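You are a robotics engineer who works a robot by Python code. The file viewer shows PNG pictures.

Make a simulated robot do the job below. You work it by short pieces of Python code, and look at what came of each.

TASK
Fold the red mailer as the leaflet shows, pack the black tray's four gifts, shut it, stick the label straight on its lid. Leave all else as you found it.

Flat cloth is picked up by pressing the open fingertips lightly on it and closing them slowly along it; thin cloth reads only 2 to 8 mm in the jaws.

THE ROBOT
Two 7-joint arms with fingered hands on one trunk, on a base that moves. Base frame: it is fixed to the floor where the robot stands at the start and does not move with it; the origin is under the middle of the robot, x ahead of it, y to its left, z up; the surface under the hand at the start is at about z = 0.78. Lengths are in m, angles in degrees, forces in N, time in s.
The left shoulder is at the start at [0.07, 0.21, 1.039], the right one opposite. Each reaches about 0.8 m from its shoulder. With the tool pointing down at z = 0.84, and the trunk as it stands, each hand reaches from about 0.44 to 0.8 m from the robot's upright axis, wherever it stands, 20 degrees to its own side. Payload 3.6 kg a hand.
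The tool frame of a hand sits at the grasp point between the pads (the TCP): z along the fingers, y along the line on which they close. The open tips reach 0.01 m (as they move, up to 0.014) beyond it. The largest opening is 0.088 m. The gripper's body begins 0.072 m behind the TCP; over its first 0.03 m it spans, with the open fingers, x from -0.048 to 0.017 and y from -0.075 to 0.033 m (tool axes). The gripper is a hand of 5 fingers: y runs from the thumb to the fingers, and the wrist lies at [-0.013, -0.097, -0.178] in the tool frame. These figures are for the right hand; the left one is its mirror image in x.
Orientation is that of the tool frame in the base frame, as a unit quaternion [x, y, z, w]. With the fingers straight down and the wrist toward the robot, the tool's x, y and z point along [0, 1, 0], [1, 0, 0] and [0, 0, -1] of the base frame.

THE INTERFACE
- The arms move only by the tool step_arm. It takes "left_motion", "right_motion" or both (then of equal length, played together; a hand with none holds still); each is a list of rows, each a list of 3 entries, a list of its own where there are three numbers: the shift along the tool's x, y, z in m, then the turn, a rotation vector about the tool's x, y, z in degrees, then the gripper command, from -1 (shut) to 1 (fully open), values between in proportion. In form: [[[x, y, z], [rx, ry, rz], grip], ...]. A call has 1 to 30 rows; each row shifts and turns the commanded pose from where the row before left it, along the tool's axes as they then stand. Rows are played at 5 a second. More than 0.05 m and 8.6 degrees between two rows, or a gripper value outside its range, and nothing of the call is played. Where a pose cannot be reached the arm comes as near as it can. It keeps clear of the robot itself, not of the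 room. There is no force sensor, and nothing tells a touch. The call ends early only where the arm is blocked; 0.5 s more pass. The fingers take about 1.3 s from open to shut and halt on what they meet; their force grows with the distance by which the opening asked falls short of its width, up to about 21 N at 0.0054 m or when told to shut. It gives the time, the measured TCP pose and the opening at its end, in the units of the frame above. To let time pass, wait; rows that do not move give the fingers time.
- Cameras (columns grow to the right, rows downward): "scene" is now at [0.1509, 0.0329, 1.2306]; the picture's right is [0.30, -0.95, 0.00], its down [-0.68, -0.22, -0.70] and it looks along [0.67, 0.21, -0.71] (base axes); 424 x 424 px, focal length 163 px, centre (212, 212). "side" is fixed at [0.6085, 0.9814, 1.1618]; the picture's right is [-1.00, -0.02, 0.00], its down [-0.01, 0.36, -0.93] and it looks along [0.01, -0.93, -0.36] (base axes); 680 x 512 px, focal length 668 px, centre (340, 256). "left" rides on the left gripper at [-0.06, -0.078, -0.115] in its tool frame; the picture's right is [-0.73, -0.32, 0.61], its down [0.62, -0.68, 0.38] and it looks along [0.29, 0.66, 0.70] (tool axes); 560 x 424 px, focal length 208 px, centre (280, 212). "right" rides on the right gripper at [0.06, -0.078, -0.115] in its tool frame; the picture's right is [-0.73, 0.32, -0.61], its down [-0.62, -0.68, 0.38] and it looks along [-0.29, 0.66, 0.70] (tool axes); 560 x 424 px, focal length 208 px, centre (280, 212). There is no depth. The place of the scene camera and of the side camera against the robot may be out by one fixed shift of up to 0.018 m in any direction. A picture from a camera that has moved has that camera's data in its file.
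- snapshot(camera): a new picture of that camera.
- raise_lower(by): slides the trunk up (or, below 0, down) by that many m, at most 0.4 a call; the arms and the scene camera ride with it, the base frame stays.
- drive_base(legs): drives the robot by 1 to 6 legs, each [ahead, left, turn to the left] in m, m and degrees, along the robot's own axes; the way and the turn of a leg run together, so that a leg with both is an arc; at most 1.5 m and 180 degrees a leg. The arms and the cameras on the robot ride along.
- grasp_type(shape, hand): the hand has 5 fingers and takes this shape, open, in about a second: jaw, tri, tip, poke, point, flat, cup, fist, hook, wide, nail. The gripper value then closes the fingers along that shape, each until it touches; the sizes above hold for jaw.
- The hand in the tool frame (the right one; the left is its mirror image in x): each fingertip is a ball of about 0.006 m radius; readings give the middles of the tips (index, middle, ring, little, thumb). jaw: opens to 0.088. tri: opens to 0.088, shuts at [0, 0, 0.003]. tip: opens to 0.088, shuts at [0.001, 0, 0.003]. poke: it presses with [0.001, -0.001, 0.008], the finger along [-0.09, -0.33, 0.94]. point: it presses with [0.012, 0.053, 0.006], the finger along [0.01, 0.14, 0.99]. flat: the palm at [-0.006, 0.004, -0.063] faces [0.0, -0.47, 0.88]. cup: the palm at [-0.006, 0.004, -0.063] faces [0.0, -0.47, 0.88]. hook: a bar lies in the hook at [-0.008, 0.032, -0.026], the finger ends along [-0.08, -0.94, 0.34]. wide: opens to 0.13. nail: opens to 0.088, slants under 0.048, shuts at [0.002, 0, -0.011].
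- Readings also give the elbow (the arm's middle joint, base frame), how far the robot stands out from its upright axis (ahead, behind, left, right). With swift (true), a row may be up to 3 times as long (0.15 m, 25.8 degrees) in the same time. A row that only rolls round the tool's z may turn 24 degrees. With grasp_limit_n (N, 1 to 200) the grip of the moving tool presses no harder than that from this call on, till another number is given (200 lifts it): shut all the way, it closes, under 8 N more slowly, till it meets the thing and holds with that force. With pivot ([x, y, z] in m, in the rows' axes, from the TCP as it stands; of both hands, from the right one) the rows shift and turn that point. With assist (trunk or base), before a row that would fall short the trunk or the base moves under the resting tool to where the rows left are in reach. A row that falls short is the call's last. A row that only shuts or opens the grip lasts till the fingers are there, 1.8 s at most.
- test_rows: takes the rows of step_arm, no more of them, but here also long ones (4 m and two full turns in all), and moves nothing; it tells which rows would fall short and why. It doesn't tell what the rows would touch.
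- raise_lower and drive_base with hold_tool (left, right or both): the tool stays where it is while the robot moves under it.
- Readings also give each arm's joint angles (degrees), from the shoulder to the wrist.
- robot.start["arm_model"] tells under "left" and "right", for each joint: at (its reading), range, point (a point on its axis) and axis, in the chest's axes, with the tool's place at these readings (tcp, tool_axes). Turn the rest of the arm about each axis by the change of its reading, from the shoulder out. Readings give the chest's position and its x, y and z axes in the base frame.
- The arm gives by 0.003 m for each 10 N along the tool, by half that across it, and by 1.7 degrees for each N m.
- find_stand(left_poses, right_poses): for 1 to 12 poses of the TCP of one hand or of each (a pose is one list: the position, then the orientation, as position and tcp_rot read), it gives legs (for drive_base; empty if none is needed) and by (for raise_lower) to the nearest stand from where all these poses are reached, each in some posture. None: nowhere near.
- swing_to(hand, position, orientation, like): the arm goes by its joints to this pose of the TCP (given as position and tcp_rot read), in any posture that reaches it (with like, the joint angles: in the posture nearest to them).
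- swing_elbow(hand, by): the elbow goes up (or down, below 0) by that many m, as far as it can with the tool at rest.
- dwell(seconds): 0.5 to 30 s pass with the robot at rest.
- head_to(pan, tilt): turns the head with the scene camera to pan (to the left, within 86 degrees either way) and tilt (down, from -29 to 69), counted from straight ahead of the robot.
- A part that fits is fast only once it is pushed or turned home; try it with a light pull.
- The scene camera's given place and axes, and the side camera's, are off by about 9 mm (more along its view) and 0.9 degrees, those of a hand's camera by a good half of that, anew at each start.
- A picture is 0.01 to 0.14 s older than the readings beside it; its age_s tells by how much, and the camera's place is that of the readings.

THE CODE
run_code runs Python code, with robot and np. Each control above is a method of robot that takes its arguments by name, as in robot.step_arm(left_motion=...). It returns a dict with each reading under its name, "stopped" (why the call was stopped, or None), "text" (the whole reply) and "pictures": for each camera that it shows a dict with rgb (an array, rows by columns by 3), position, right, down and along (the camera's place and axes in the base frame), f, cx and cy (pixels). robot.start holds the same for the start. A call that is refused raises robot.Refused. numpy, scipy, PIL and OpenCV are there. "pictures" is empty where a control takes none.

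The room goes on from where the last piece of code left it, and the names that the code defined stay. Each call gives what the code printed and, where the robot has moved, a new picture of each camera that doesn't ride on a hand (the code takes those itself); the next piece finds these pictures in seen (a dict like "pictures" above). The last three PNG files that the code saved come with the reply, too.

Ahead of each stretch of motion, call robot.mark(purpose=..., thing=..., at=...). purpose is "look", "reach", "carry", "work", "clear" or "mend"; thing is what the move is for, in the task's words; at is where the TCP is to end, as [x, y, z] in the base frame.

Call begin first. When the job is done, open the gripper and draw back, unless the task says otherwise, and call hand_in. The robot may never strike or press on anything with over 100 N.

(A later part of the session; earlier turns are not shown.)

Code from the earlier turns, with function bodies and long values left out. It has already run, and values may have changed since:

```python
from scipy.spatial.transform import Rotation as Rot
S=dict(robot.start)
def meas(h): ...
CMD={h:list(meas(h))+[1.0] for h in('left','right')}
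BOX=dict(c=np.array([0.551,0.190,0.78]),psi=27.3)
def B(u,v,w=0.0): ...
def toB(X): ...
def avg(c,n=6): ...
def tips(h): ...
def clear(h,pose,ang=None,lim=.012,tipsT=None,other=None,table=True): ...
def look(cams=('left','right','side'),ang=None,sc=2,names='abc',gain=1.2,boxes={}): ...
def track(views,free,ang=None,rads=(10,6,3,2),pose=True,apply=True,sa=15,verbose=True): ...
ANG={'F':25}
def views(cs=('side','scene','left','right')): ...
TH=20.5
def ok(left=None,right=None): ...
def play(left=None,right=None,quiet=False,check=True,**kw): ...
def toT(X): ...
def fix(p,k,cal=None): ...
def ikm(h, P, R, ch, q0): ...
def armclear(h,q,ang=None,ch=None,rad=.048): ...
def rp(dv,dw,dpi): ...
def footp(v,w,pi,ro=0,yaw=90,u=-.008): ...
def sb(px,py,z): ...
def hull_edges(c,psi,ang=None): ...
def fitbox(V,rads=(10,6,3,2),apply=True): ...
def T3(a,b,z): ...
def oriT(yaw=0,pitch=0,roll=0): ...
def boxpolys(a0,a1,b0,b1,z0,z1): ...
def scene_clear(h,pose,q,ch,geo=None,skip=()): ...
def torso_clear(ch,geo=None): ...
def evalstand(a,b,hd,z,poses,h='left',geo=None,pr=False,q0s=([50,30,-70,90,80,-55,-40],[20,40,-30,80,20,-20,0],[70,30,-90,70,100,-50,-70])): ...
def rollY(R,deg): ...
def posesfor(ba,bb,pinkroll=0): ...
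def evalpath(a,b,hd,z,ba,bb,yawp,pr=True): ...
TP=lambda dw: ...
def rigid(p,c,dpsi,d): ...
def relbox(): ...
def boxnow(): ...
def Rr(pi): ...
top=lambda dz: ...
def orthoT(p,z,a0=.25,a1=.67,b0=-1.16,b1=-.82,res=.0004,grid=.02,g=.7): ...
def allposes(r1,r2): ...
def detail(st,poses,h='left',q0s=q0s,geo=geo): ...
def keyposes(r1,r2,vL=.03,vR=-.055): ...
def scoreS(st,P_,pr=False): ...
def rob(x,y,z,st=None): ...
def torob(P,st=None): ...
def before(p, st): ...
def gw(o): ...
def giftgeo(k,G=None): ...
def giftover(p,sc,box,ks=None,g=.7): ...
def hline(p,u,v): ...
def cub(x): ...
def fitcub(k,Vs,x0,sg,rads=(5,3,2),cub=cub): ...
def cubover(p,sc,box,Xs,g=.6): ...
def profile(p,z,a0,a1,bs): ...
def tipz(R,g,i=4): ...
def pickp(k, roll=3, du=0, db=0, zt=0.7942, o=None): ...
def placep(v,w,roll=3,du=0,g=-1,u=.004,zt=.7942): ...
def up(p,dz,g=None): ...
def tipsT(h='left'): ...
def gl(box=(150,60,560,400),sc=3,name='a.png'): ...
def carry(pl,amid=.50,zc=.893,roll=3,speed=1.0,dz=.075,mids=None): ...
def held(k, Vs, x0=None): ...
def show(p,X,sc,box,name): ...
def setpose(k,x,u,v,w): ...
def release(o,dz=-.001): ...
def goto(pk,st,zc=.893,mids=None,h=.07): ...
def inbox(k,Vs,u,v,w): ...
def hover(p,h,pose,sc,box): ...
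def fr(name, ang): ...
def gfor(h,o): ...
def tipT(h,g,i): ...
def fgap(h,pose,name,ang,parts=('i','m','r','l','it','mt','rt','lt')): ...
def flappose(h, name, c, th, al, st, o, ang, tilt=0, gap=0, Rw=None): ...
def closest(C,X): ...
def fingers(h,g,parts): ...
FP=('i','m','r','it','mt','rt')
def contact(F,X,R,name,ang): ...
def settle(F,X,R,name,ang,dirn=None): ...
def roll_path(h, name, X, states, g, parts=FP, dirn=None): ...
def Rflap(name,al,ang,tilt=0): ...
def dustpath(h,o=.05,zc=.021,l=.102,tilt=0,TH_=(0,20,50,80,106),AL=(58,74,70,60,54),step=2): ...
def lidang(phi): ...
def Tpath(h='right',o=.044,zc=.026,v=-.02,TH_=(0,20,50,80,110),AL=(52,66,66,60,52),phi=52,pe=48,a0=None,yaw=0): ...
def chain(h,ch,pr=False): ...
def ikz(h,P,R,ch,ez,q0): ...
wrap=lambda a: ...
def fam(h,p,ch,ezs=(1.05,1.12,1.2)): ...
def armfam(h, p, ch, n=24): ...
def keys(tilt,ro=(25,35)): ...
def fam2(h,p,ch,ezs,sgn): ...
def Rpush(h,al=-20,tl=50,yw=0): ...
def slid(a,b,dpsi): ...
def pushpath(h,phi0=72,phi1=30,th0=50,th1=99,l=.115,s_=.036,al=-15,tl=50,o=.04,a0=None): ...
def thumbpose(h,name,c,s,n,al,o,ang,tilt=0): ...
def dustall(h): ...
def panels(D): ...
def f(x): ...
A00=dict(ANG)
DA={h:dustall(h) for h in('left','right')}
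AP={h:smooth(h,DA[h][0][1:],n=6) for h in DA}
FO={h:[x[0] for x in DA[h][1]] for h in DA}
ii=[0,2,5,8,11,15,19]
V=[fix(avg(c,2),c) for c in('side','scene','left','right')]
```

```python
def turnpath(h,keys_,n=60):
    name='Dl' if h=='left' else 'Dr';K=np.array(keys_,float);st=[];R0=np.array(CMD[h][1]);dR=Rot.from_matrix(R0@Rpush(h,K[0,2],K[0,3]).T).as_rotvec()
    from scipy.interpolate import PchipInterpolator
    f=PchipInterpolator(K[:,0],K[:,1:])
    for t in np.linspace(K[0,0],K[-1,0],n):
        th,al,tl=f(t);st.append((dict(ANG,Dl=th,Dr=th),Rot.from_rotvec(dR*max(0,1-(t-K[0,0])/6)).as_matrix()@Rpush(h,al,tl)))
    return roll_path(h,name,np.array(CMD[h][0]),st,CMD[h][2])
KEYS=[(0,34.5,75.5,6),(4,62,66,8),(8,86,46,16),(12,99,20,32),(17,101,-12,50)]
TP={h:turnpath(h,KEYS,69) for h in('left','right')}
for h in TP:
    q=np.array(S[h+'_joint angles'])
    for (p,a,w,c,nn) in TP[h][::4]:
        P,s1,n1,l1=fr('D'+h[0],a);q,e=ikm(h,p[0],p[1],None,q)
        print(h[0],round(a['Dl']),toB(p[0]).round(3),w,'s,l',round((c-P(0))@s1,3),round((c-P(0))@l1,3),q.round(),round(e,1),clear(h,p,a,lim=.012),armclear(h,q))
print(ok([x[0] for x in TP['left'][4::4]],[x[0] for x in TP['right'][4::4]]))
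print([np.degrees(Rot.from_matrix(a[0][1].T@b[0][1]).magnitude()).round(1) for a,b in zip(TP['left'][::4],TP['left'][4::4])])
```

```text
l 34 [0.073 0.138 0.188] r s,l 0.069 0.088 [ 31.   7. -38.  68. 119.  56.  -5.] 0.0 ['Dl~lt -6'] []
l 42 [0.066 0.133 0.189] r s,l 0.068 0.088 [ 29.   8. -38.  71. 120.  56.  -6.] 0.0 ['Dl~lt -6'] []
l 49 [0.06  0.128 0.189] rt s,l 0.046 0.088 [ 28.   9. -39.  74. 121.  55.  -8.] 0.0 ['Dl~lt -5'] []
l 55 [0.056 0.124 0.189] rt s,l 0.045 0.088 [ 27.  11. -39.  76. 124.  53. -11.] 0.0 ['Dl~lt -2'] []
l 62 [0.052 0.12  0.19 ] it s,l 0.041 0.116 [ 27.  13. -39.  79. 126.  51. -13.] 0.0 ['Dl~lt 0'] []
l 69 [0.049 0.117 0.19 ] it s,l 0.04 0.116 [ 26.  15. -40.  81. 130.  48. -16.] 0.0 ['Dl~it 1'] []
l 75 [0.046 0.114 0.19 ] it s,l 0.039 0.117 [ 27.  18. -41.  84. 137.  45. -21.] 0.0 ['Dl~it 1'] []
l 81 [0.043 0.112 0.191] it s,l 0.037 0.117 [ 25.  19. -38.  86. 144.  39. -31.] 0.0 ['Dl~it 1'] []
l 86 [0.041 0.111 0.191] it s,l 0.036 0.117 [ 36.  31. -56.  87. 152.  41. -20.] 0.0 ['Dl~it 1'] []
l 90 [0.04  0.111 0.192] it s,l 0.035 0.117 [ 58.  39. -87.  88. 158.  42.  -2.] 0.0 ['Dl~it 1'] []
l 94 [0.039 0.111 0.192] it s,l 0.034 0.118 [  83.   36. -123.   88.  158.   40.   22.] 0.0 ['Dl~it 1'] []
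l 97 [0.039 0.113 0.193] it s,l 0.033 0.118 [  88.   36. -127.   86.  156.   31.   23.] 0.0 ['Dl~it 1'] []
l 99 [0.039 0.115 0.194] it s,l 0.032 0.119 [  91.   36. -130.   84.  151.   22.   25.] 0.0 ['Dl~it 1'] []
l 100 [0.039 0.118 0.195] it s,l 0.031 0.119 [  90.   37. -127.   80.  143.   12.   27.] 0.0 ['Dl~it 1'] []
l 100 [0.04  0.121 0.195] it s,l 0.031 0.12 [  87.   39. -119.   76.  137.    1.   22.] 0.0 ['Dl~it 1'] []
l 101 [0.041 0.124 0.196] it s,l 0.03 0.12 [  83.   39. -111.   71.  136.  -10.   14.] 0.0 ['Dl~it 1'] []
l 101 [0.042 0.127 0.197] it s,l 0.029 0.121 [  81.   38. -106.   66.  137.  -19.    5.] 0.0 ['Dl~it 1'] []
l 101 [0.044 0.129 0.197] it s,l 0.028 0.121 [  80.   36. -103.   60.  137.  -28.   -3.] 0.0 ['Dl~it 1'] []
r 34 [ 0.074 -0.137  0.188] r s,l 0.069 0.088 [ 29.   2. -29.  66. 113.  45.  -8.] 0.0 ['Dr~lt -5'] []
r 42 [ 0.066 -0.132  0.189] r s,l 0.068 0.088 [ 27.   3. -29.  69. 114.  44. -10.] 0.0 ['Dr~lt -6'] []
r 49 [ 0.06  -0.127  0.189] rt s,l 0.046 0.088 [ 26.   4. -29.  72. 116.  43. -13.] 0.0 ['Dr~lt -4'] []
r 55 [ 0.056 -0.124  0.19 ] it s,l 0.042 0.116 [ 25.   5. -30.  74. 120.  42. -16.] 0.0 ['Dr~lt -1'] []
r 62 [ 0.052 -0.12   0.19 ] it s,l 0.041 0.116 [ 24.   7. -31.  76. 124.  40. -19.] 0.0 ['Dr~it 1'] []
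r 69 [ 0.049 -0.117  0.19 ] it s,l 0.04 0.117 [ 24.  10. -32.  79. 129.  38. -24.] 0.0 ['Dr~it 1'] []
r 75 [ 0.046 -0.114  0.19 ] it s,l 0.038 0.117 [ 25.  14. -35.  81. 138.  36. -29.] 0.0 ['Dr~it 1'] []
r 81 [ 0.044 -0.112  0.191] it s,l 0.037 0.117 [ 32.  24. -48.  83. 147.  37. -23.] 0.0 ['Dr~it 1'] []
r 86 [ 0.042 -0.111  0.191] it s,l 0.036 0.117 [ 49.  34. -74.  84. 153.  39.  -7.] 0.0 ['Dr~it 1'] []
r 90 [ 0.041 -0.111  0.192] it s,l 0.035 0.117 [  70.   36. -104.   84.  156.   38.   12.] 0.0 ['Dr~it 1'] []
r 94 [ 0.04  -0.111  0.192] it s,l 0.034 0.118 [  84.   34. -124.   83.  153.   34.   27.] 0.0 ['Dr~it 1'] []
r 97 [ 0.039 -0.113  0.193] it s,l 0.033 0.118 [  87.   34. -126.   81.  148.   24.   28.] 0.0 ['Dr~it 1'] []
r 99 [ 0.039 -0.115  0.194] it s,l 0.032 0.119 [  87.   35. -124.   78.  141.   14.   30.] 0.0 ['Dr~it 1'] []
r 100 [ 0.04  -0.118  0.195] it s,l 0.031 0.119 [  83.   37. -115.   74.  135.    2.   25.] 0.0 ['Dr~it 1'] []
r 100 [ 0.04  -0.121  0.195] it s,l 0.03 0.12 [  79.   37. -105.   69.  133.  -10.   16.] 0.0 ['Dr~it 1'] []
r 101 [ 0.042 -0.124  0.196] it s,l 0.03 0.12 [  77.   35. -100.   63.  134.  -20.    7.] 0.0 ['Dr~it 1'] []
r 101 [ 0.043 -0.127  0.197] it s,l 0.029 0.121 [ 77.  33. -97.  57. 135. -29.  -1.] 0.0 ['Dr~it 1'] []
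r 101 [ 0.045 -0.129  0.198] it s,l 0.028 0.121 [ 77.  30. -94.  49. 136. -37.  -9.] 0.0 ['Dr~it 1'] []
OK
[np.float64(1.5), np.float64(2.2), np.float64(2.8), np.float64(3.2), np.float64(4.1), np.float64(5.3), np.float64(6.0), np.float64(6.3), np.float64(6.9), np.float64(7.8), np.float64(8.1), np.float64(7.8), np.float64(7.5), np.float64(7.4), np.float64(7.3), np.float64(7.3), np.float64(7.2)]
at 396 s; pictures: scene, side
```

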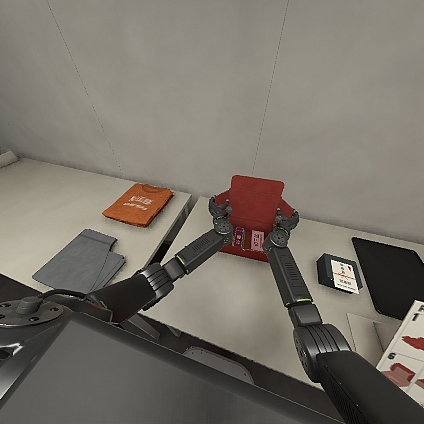

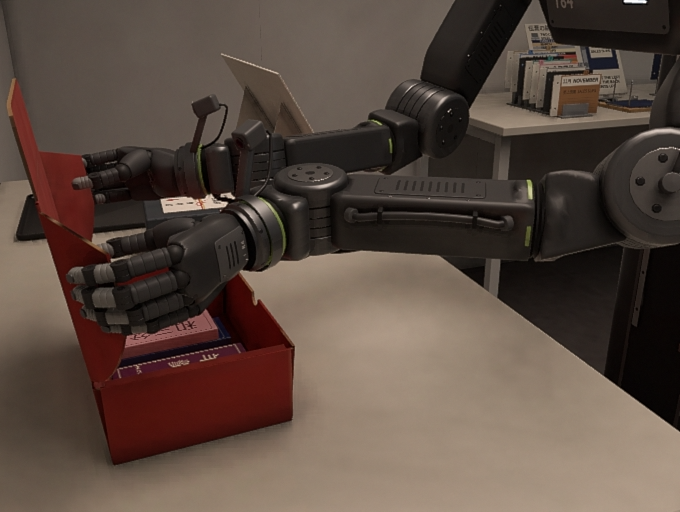

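```python
KEYS=[(0,34.5,75.5,6),(4,62,64,5),(8,88,42,3),(11,98,22,9),(14,100,5,27),(17,101,-8,48)]
TP={h:turnpath(h,KEYS,73) for h in('left','right')}
for h in TP:
    q=np.array(S[h+'_joint angles'])
    for (p,a,w,c,nn) in TP[h][::4]:
        P,s1,n1,l1=fr('D'+h[0],a);q,e=ikm(h,p[0],p[1],None,q)
        print(h[0],round(a['Dl']),toB(p[0]).round(3),w,'s,l',round((c-P(0))@s1,3),round((c-P(0))@l1,3),q.round(),round(e,1),clear(h,p,a,lim=.012),armclear(h,q),np.round(scene_clear(h,p,q,None)['leaf'][1],3) if h=='right' else '')
print(ok([x[0] for x in TP['left'][4::4]],[x[0] for x in TP['right'][4::4]]))
print([float(np.degrees(Rot.from_matrix(a[0][1].T@b[0][1]).magnitude()).round(1)) for a,b in zip(TP['left'][::4],TP['left'][4::4])])
```

```text
l 34 [0.073 0.138 0.188] r s,l 0.069 0.088 [ 31.   7. -38.  68. 119.  56.  -5.] 0.0 ['Dl~lt -6'] [] 
l 41 [0.066 0.133 0.189] r s,l 0.068 0.088 [ 29.   8. -38.  71. 120.  55.  -6.] 0.0 ['Dl~lt -6'] [] 
l 48 [0.06  0.129 0.189] rt s,l 0.046 0.089 [ 28.  10. -39.  74. 120.  54.  -7.] 0.0 ['Dl~lt -4'] [] 
l 54 [0.055 0.125 0.19 ] it s,l 0.043 0.117 [ 27.  11. -39.  76. 121.  51.  -7.] 0.0 ['Dl~lt -2'] [] 
l 61 [0.052 0.122 0.19 ] it s,l 0.042 0.117 [ 26.  13. -40.  78. 122.  49.  -7.] 0.0 ['Dl~lt 0'] [] 
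l 67 [0.048 0.119 0.19 ] it s,l 0.041 0.117 [ 26.  15. -41.  80. 124.  45.  -7.] 0.0 ['Dl~it 1'] [] 
l 74 [0.045 0.115 0.19 ] it s,l 0.04 0.117 [ 25.  18. -41.  81. 125.  40.  -6.] 0.0 ['Dl~it 1'] [] 
l 80 [0.043 0.113 0.19 ] it s,l 0.038 0.117 [ 26.  21. -42.  81. 125.  34.  -4.] 0.0 ['Dl~it 1'] [] 
l 86 [0.041 0.111 0.19 ] it s,l 0.037 0.117 [ 26.  23. -42.  81. 124.  27.  -1.] 0.0 ['Dl~it 1'] [] 
l 90 [0.04 0.11 0.19] it s,l 0.036 0.117 [ 27.  25. -42.  80. 124.  20.   1.] 0.0 ['Dl~it 1'] [] 
l 94 [0.039 0.111 0.191] it s,l 0.035 0.117 [ 29.  28. -43.  79. 125.  12.   2.] 0.0 ['Dl~it 1'] [] 
l 97 [0.038 0.112 0.191] it s,l 0.034 0.118 [ 32.  31. -46.  77. 127.   5.   3.] 0.0 ['Dl~it 1'] [] 
l 98 [0.038 0.114 0.192] it s,l 0.033 0.118 [ 36.  34. -49.  75. 127.  -2.   4.] 0.0 ['Dl~it 1'] [] 
l 99 [0.038 0.116 0.192] it s,l 0.032 0.119 [ 42.  37. -56.  73. 127.  -7.   8.] 0.0 ['Dl~it 1'] [] 
l 100 [0.039 0.119 0.194] it s,l 0.032 0.119 [ 50.  39. -65.  71. 124. -12.  12.] 0.0 ['Dl~it 1'] [] 
l 100 [0.039 0.121 0.195] it s,l 0.031 0.12 [ 55.  40. -70.  69. 120. -18.  14.] 0.0 ['Dl~it 1'] [] 
l 100 [0.04  0.124 0.196] it s,l 0.031 0.121 [ 60.  39. -74.  67. 117. -23.  15.] 0.0 ['Dl~it 1'] [] 
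l 101 [0.041 0.126 0.197] it s,l 0.03 0.122 [ 64.  39. -77.  66. 113. -28.  15.] 0.0 ['Dl~it 1'] [] 
l 101 [0.042 0.127 0.199] it s,l 0.03 0.123 [ 69.  38. -81.  65. 109. -31.  15.] 0.0 ['Dl~it 1'] [] 
r 34 [ 0.074 -0.137  0.188] r s,l 0.069 0.088 [ 29.   2. -29.  66. 113.  45.  -8.] 0.0 ['Dr~lt -5'] [] 0.184
r 41 [ 0.066 -0.132  0.189] r s,l 0.068 0.088 [ 27.   3. -29.  69. 114.  44. -10.] 0.0 ['Dr~lt -6'] [] 0.182
r 48 [ 0.06  -0.128  0.189] it s,l 0.044 0.117 [ 26.   4. -30.  71. 115.  42. -11.] 0.0 ['Dr~lt -3'] [] 0.177
r 54 [ 0.056 -0.125  0.19 ] it s,l 0.042 0.117 [ 25.   6. -30.  73. 117.  40. -12.] 0.0 ['Dr~lt -1'] [] 0.171
r 61 [ 0.053 -0.122  0.19 ] it s,l 0.041 0.117 [ 24.   8. -31.  75. 119.  37. -13.] 0.0 ['Dr~it 1'] [] 0.164
r 67 [ 0.049 -0.118  0.19 ] it s,l 0.04 0.117 [ 24.  10. -31.  77. 121.  33. -13.] 0.0 ['Dr~it 1'] [] 0.155
r 74 [ 0.046 -0.115  0.19 ] it s,l 0.039 0.117 [ 24.  12. -32.  78. 123.  29. -13.] 0.0 ['Dr~it 1'] [] 0.144
r 80 [ 0.044 -0.113  0.19 ] it s,l 0.038 0.117 [ 24.  15. -33.  78. 124.  23. -11.] 0.0 ['Dr~it 1'] [] 0.132
r 86 [ 0.042 -0.111  0.19 ] it s,l 0.036 0.117 [ 25.  18. -33.  77. 125.  16. -10.] 0.0 ['Dr~it 1'] [] 0.119
r 90 [ 0.041 -0.11   0.19 ] it s,l 0.035 0.117 [ 26.  20. -34.  76. 127.   9.  -8.] 0.0 ['Dr~it 1'] [] 0.105
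r 94 [ 0.04  -0.111  0.191] it s,l 0.034 0.117 [ 29.  24. -38.  74. 129.   3.  -7.] 0.0 ['Dr~it 1'] [] 0.086
r 97 [ 0.039 -0.112  0.191] it s,l 0.033 0.118 [ 34.  27. -43.  71. 131.  -4.  -4.] 0.0 ['Dr~it 1'] [] 0.069
r 98 [ 0.039 -0.114  0.192] it s,l 0.032 0.118 [ 38.  30. -46.  68. 131. -11.  -2.] 0.0 ['Dr~it 1'] [] 0.057
r 99 [ 0.039 -0.117  0.192] it s,l 0.032 0.119 [ 44.  32. -53.  65. 129. -17.   1.] 0.0 ['Dr~it 1'] [] 0.046
r 100 [ 0.04  -0.119  0.194] it s,l 0.031 0.12 [ 50.  33. -59.  63. 125. -22.   4.] 0.0 ['Dr~it 1'] [] 0.04
r 100 [ 0.04  -0.122  0.195] it s,l 0.03 0.12 [ 55.  33. -63.  60. 122. -28.   5.] 0.0 ['Dr~it 1'] [] 0.043
r 100 [ 0.041 -0.124  0.196] it s,l 0.03 0.121 [ 59.  33. -67.  58. 119. -32.   5.] 0.0 ['Dr~it 1'] [] 0.053
r 101 [ 0.042 -0.126  0.197] it s,l 0.03 0.122 [ 63.  32. -70.  56. 115. -36.   5.] 0.0 ['Dr~it 1'] [] 0.066
r 101 [ 0.043 -0.128  0.199] it s,l 0.029 0.123 [ 67.  31. -73.  55. 111. -39.   5.] 0.0 ['Dr~it 1'] [] 0.081
OK
[1.8, 2.4, 3.0, 3.3, 3.9, 4.9, 5.5, 5.8, 5.9, 6.6, 6.9, 6.7, 7.6, 8.3, 8.0, 7.7, 7.8, 7.9]
at 396 s; pictures: scene, side
```

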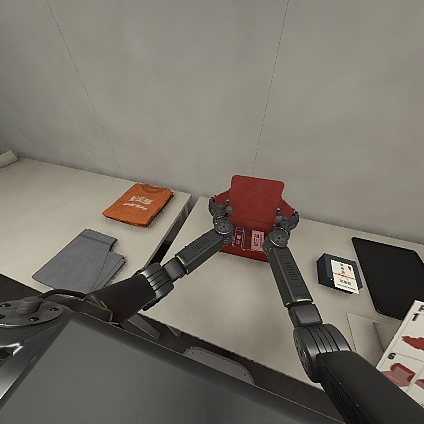

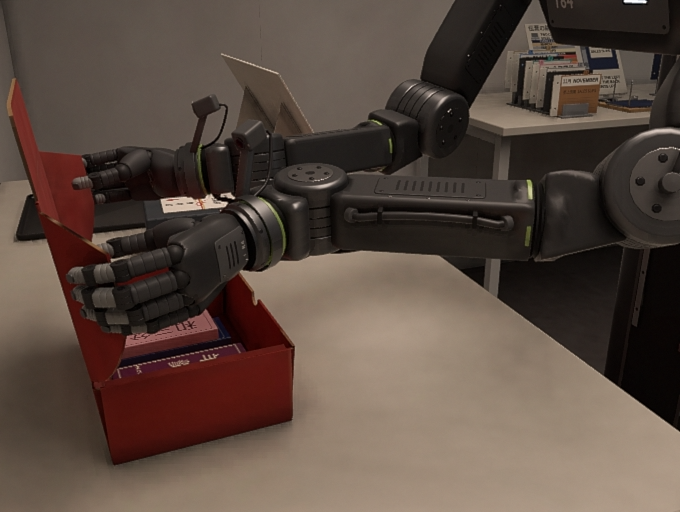

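```python
play([x[0] for x in TP['left'][4:45:4]],[x[0] for x in TP['right'][4:45:4]])
ANG.update(Dl=97,Dr=97);print(toT(S['right_elbow']),S['right_elbow'][2])
look(('left','right','side'),ANG,names='abc',sc=2.2,boxes={'left':(160,100,560,424),'right':(0,100,400,424),'side':(0,60,340,480)})
```

```text
left pos [0.7701 0.4854 0.9743] err mm [-1.5  1.3 -0.3] deg [-0.1 -0.1  0. ] open 0.0375 q [ 31.  32. -45.  78. 128.   5.   2.]
right pos [0.8628 0.2792 0.9745] err mm [-0.3 -0.8 -0.1] deg [0.1 0.2 0.1] open 0.0401 q [ 33.  28. -43.  72. 130.  -4.  -3.]
[ 0.051 -0.683] 1.0358
at 399 s; pictures: scene, side, a.png, b.png, c.png
```

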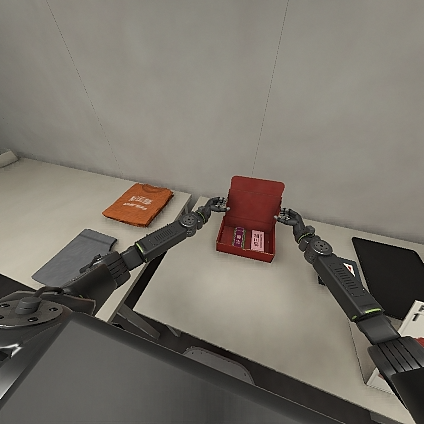

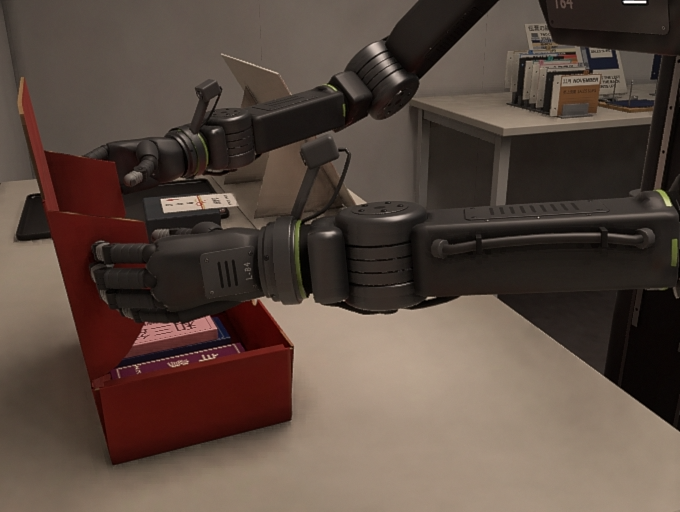

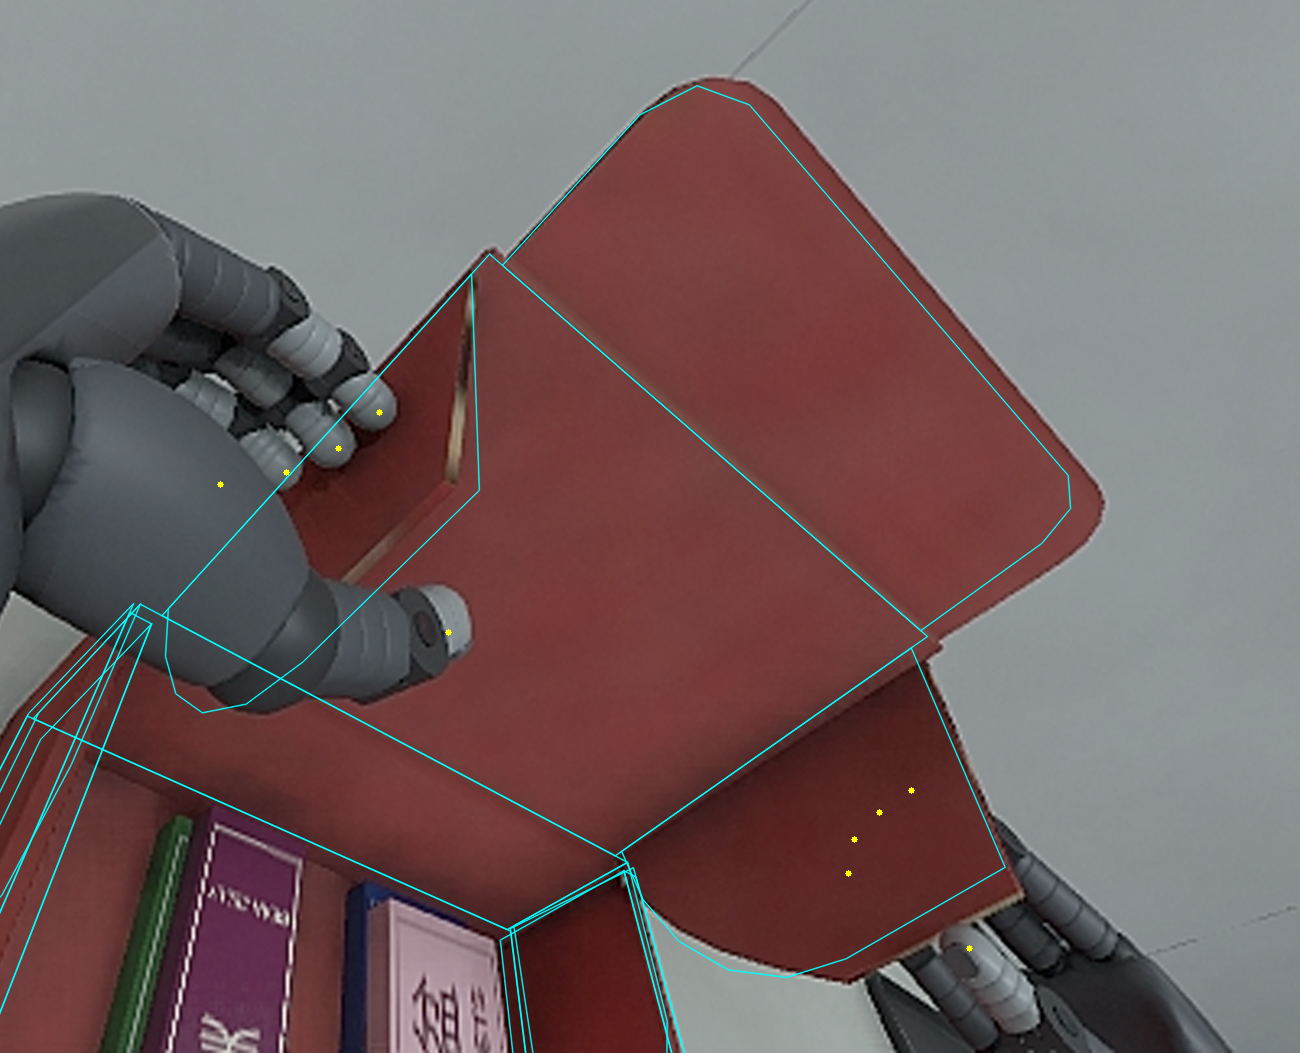

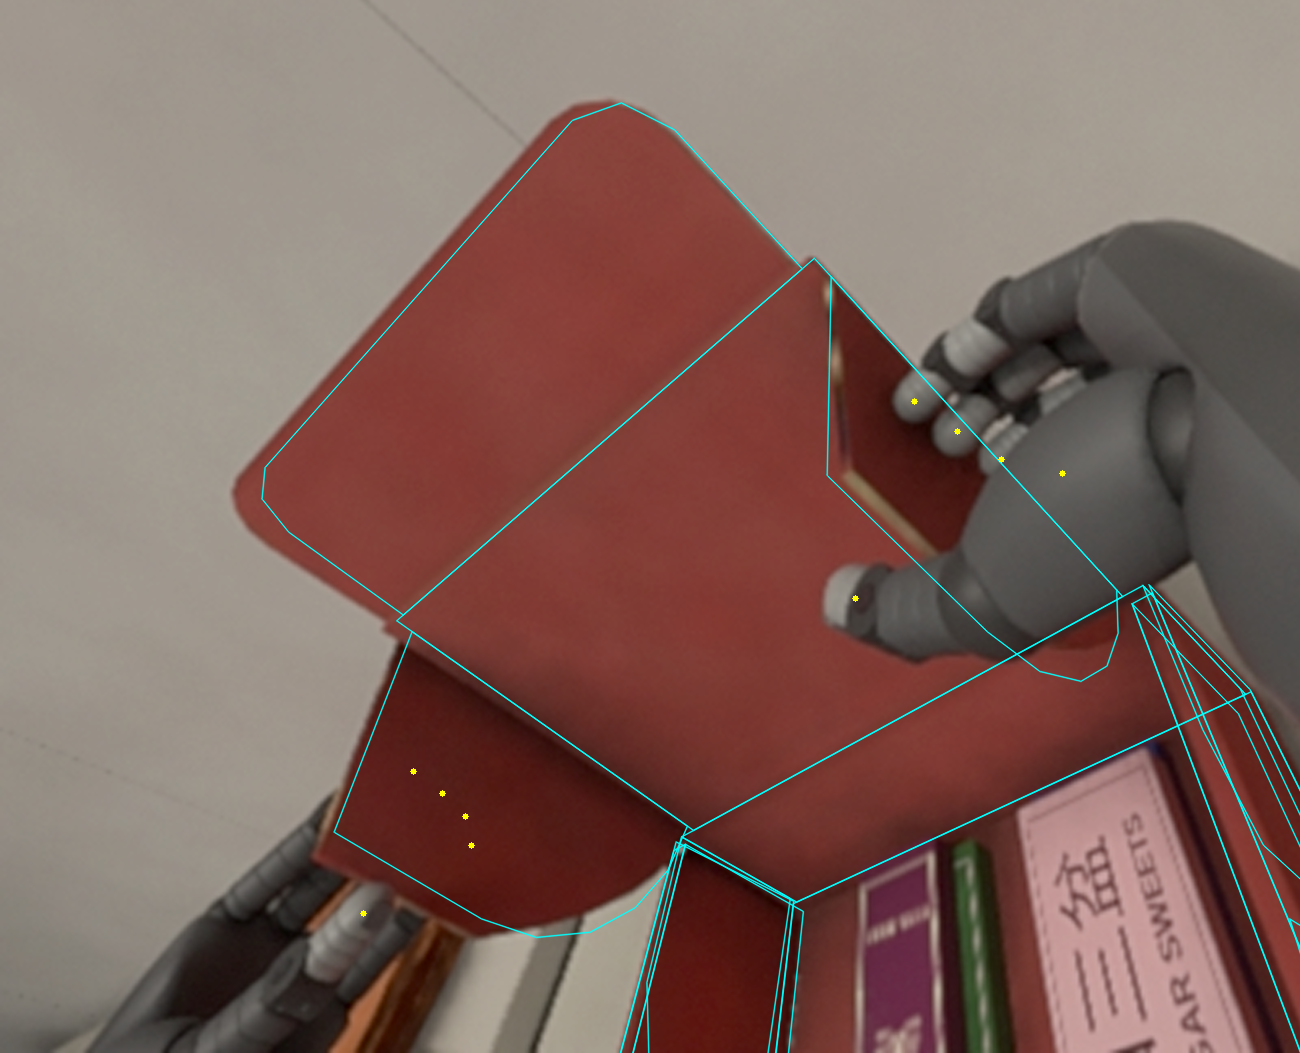

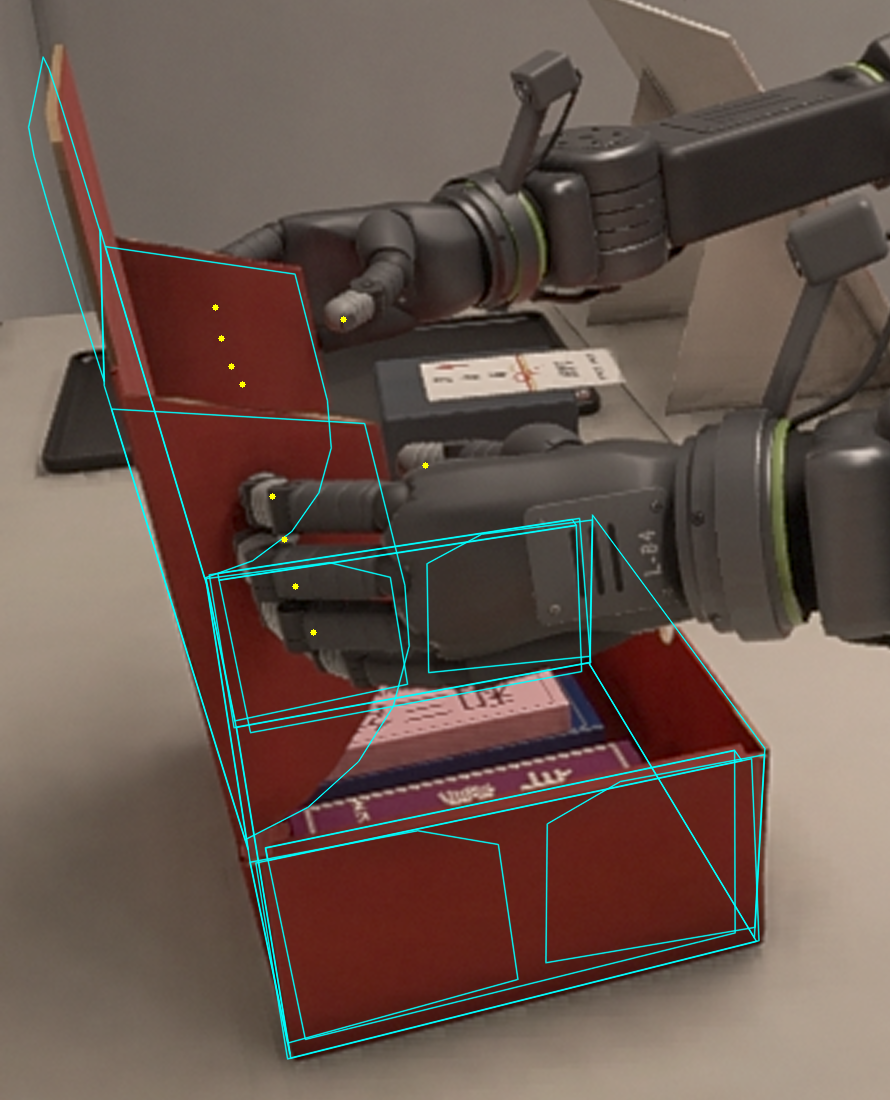

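```python
import inspect
V=views(('left','right','side','scene'))
x=track(V,['lid','Dl','Dr','T'],apply=False)
look(('left','right','side'),ANG,boxes={'side':(150,100,450,400)})
```

```text
fit [0.7856 0.3674] 23.5 {'lid': (-1.6, 0), 'Dl': (93.8, 13), 'Dr': (89.0, 39), 'T': (4.4, 107)} [50, 34, 27, 93] res 0.7
at 399 s; pictures: a.png, b.png, c.png
```

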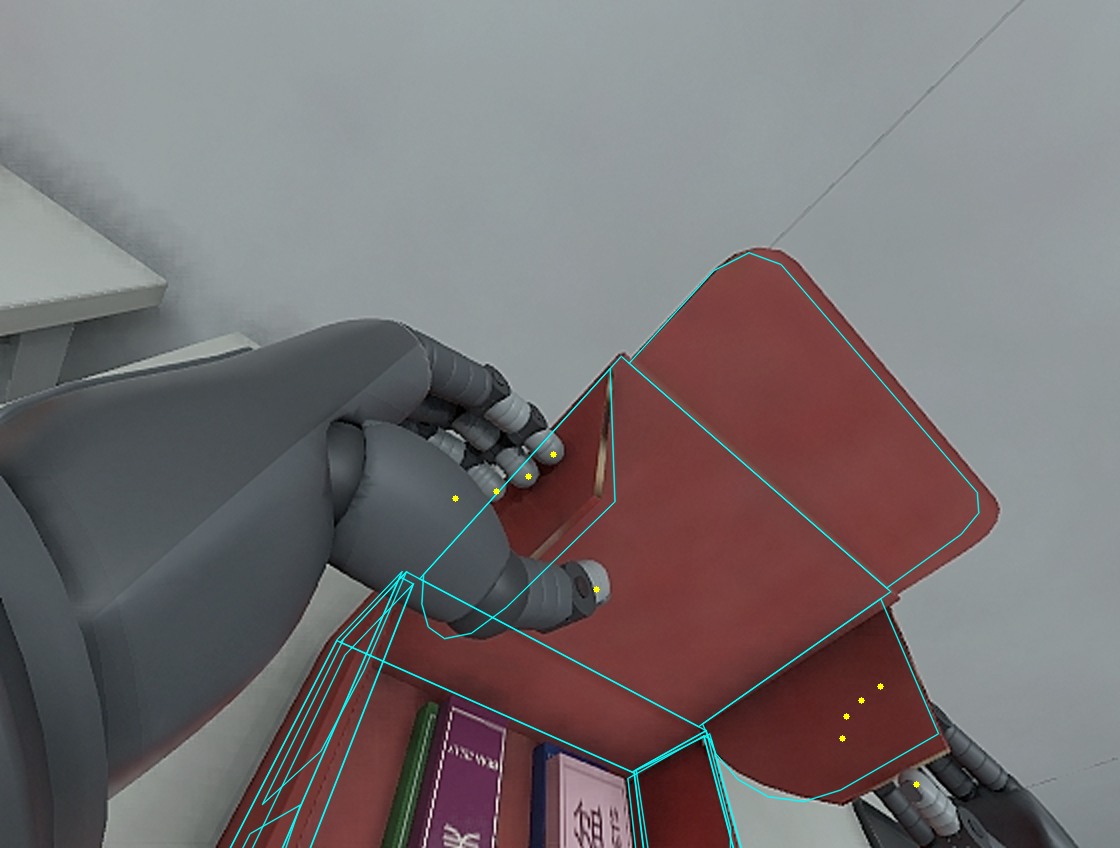

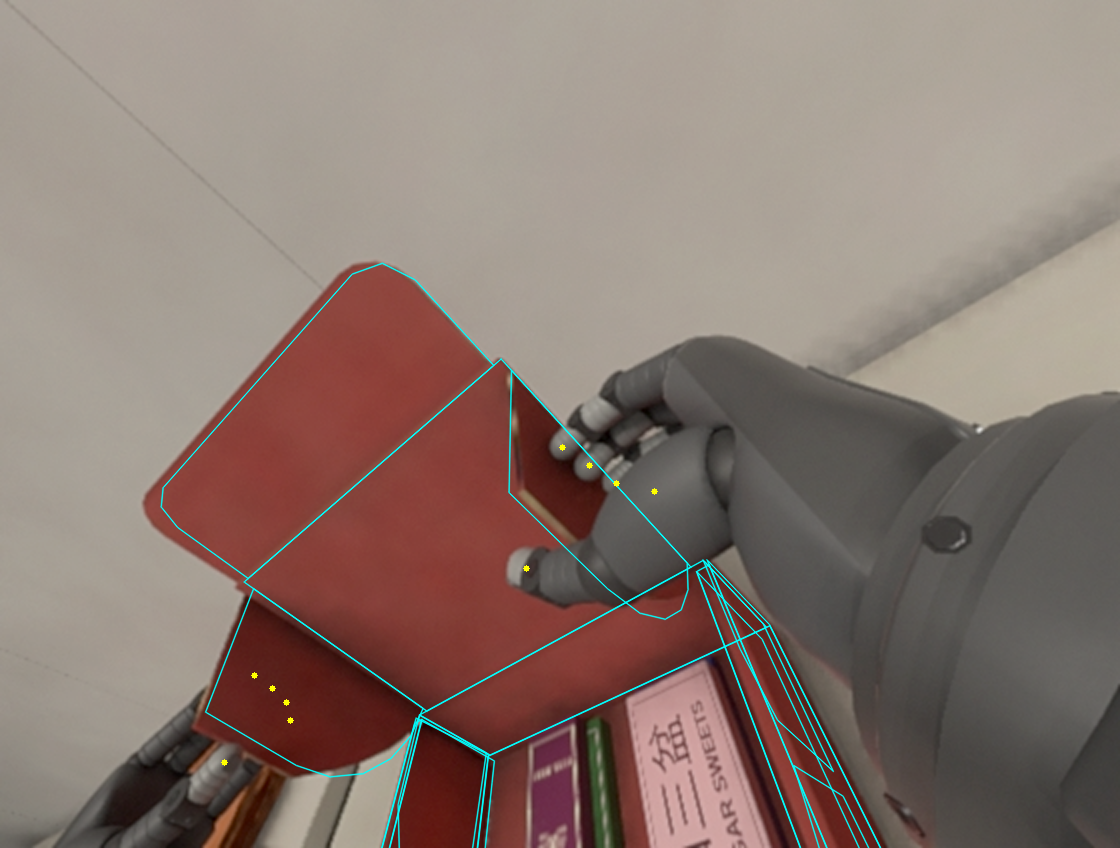

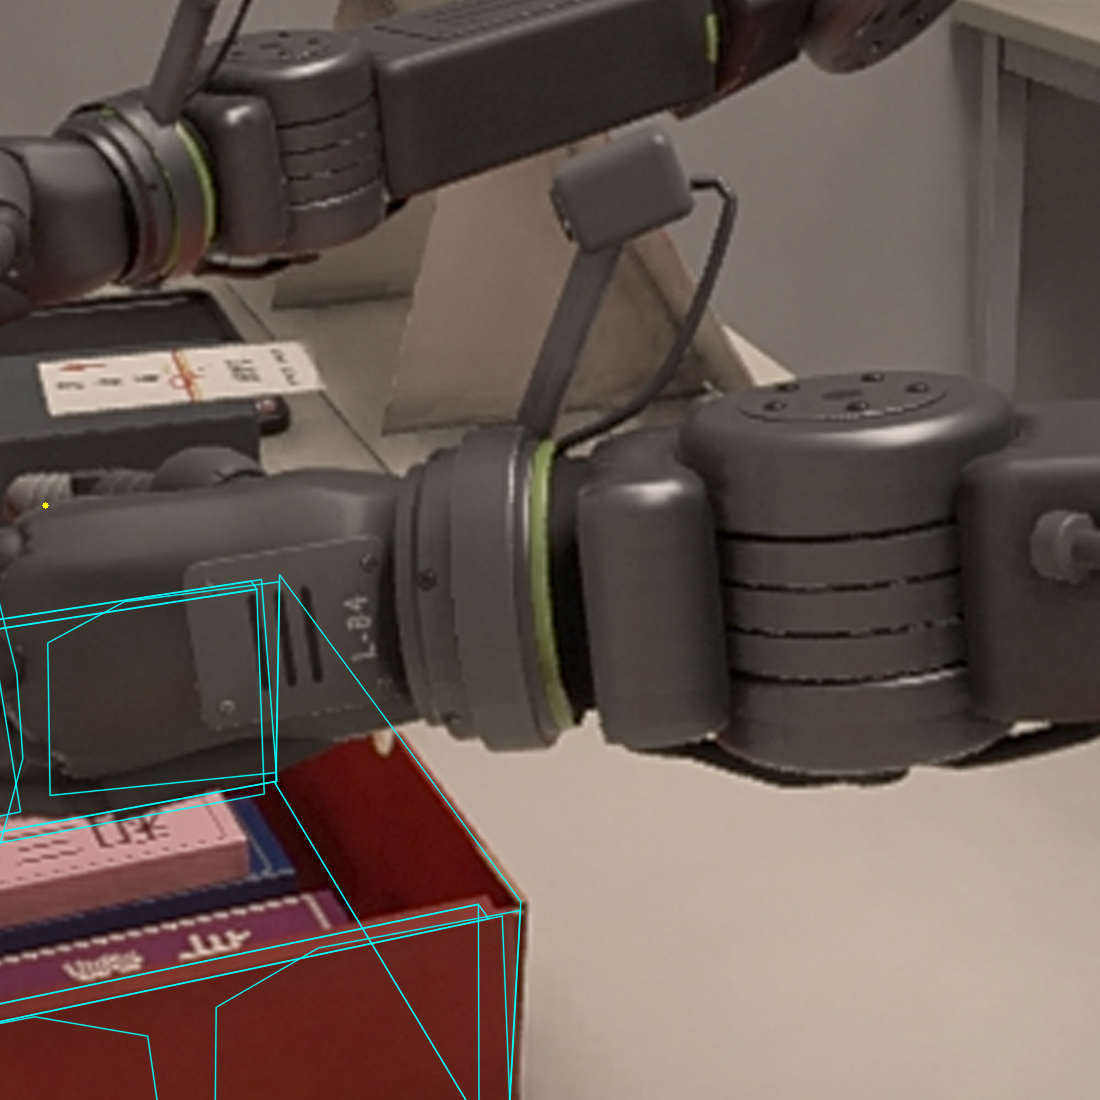

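```python
for sel in ([0,1],[0,1,2],[0,1,2,3]):
    x=track([V[i] for i in sel],['lid','Dl','Dr','T'],apply=False)
x=track([V[i] for i in [0,1,2]],['lid','Dl','Dr','T'],apply=False,pose=False)
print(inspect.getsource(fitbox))
for h in ('left','right'):
    print(h,toB(meas(h)[0]).round(4),toB(CMD[h][0]).round(4),CMD[h][2]); print(toB(tips(h)).round(4))
    for i in (44,48,52,56,60,64,68,72):
        p=TP[h][i];print(i,toB(p[0][0]).round(4),round(float(p[1]['Dl']),1),p[2],toB(p[3]).round(4))
look(('scene','side'),ANG,boxes={'side':(0,0,400,400),'scene':(100,60,330,290)})
```

```text
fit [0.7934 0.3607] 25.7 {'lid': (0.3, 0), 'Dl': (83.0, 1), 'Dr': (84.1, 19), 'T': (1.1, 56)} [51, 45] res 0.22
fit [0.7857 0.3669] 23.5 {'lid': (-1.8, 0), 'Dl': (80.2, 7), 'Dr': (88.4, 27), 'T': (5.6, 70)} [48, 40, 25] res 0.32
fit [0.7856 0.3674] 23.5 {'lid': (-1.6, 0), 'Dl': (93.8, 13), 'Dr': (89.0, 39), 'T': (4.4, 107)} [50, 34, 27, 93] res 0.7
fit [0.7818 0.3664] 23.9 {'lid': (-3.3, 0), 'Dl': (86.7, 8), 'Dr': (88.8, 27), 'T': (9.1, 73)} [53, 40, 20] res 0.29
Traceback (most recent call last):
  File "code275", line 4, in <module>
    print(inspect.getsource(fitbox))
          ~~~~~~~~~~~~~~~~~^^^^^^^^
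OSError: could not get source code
at 399 s; pictures: none, as the robot has not moved
```

```python
for h in ('left','right'):
    print(h,toB(meas(h)[0]).round(4),toB(CMD[h][0]).round(4),CMD[h][2]); print(np.array([toB(t) for t in tips(h)]).round(4))
    for i in (44,48,52,56,60,64,68,72):
        p=TP[h][i];print(i,toB(p[0][0]).round(4),round(float(p[1]['Dl']),1),p[2],toB(p[3]).round(4))
look(('scene','side'),ANG,boxes={'side':(0,0,400,400),'scene':(100,60,330,290)})
```

```text
left [0.0374 0.1136 0.1908] [0.0383 0.1117 0.1911] -0.382716049382716
[[0.0619 0.1209 0.195 ]
 [0.0604 0.1223 0.1814]
 [0.0593 0.1278 0.1682]
 [0.0566 0.1388 0.157 ]
 [0.0139 0.0993 0.1907]]
44 [0.0383 0.1117 0.1911] 96.9 it [0.0636 0.1138 0.1956]
48 [0.0382 0.1138 0.1916] 98.3 it [0.0645 0.113  0.1959]
52 [0.0383 0.1164 0.1925] 99.1 it [0.0652 0.1127 0.1965]
56 [0.0387 0.119  0.1936] 99.6 it [0.0659 0.1125 0.1972]
60 [0.0393 0.1214 0.1948] 100.1 it [0.0665 0.1123 0.1979]
64 [0.0401 0.1236 0.1961] 100.5 it [0.0671 0.1122 0.1986]
68 [0.041  0.1256 0.1974] 100.8 it [0.0676 0.1121 0.1994]
72 [0.042  0.1274 0.1988] 101.0 it [0.068  0.1121 0.2001]
right [ 0.0388 -0.1125  0.191 ] [ 0.0394 -0.112   0.1911] -0.09090909090909083
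[[ 0.0639 -0.1201  0.1956]
 [ 0.0633 -0.1229  0.1815]
 [ 0.0608 -0.1268  0.1679]
 [ 0.057  -0.1378  0.1563]
 [ 0.0158 -0.0984  0.1903]]
44 [ 0.0394 -0.112   0.1911] 96.9 it [ 0.0645 -0.1139  0.1956]
48 [ 0.0393 -0.114   0.1916] 98.3 it [ 0.0654 -0.1132  0.1959]
52 [ 0.0394 -0.1165  0.1924] 99.1 it [ 0.0661 -0.1128  0.1965]
56 [ 0.0398 -0.1192  0.1936] 99.6 it [ 0.0668 -0.1126  0.1972]
60 [ 0.0404 -0.1216  0.1948] 100.1 it [ 0.0674 -0.1125  0.1979]
64 [ 0.0412 -0.1238  0.1961] 100.5 it [ 0.0679 -0.1124  0.1986]
68 [ 0.0421 -0.1258  0.1974] 100.8 it [ 0.0684 -0.1123  0.1993]
72 [ 0.0431 -0.1275  0.1988] 101.0 it [ 0.0689 -0.1122  0.2001]
at 399 s; pictures: a.png, b.png
```

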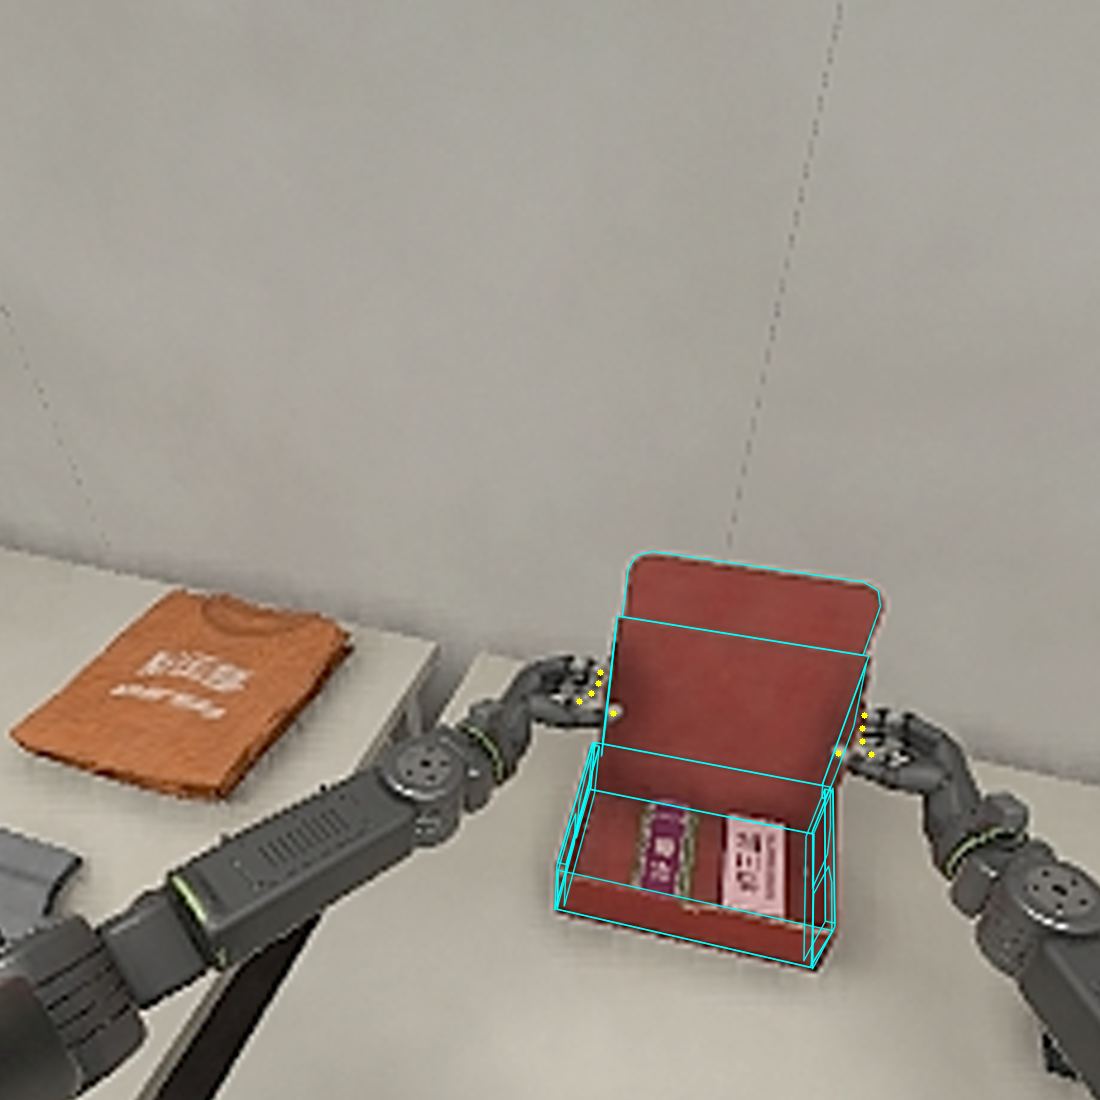

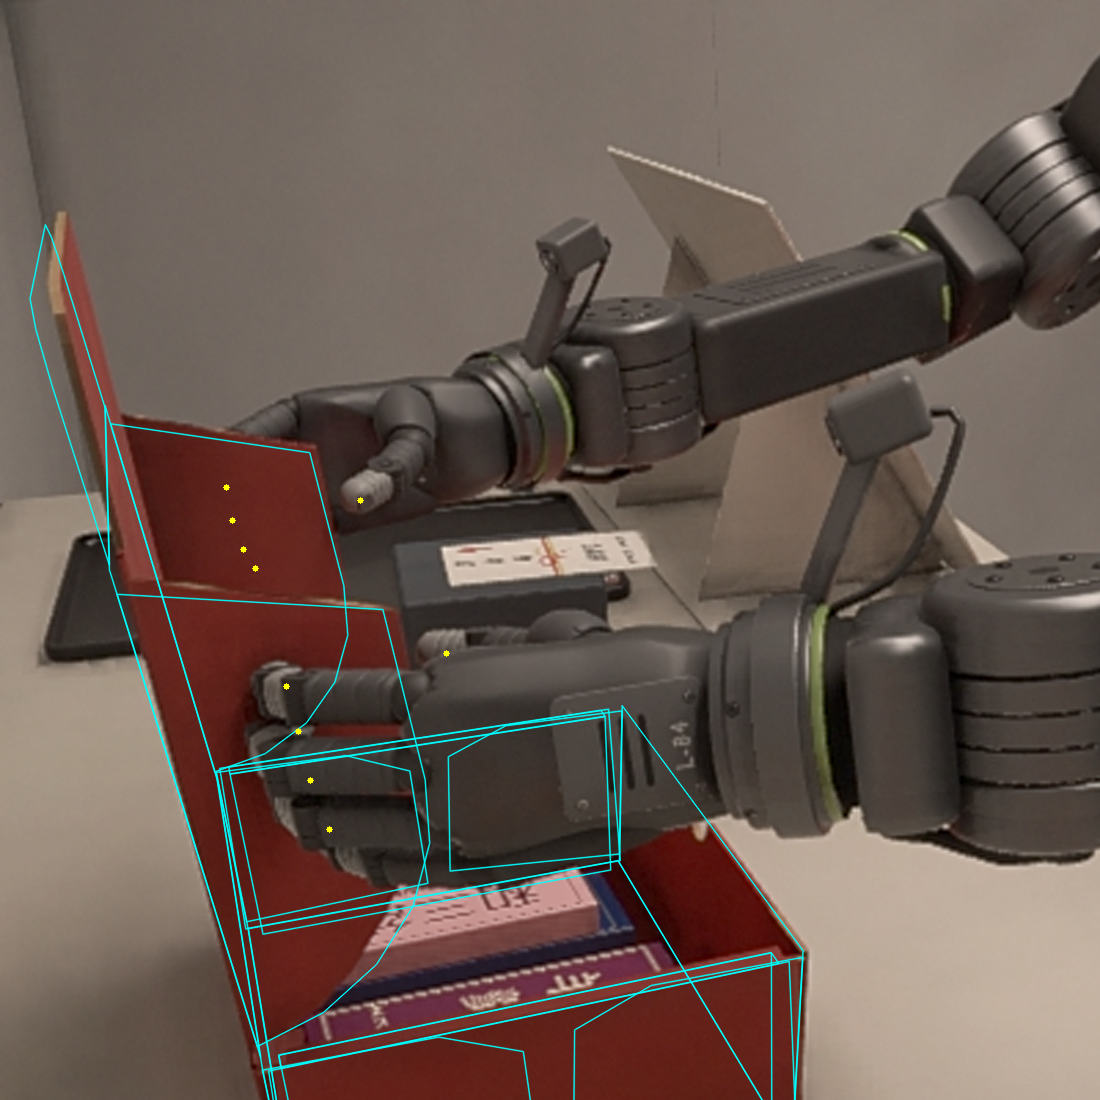

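```python
ANG['lid']=-1.8
vh=(B(0,1,0)-B(0,0,0));uh=(B(1,0,0)-B(0,0,0))
PL={}
for h,s in(('left',1),('right',-1)):
    rows=[]
    for k,i in enumerate(range(48,73,4)):
        P,R,g=TP[h][i][0];rows.append((P-s*vh*0.003*min(1,(k+1)/3),R,g))
    PL[h]=rows
print(ok(PL['left'],PL['right']))
robot.mark(purpose='work',thing='lid dust flaps',at=PL['left'][-1][0].tolist())
play(PL['left'],PL['right'])
ANG.update(Dl=99,Dr=99)
V=views(('left','right','side','scene'))
x=track(V[:3],['lid','Dl','Dr','T'],apply=False);x=track(V,['lid','Dl','Dr','T'],apply=False)
look(('left','right','side'),ANG,boxes={'side':(0,0,400,400)})
```

```text
OK
left pos [0.7707 0.4983 0.9818] err mm [ 0.8  1.1 -0.5] deg [0.1 0.1 0.3] open 0.039 q [ 73.  39. -90.  66. 115. -27.  15.]
right pos [0.8718 0.2688 0.9822] err mm [ 0.2 -1.2 -0.1] deg [-0.3  0.  -0.4] open 0.0396 q [ 67.  32. -74.  57. 110. -38.   7.]
fit [0.7901 0.3681] 25.5 {'lid': (-2.3, 0), 'Dl': (95.0, 12), 'Dr': (85.3, 19), 'T': (-2.5, 67)} [32, 43, 43] res 0.8
fit [0.7854 0.3703] 23.7 {'lid': (-2.1, 0), 'Dl': (98.1, 12), 'Dr': (100.4, 24), 'T': (-5.7, 106)} [21, 52, 40, 77] res 0.45
at 401 s; pictures: scene, side, a.png, b.png, c.png
```

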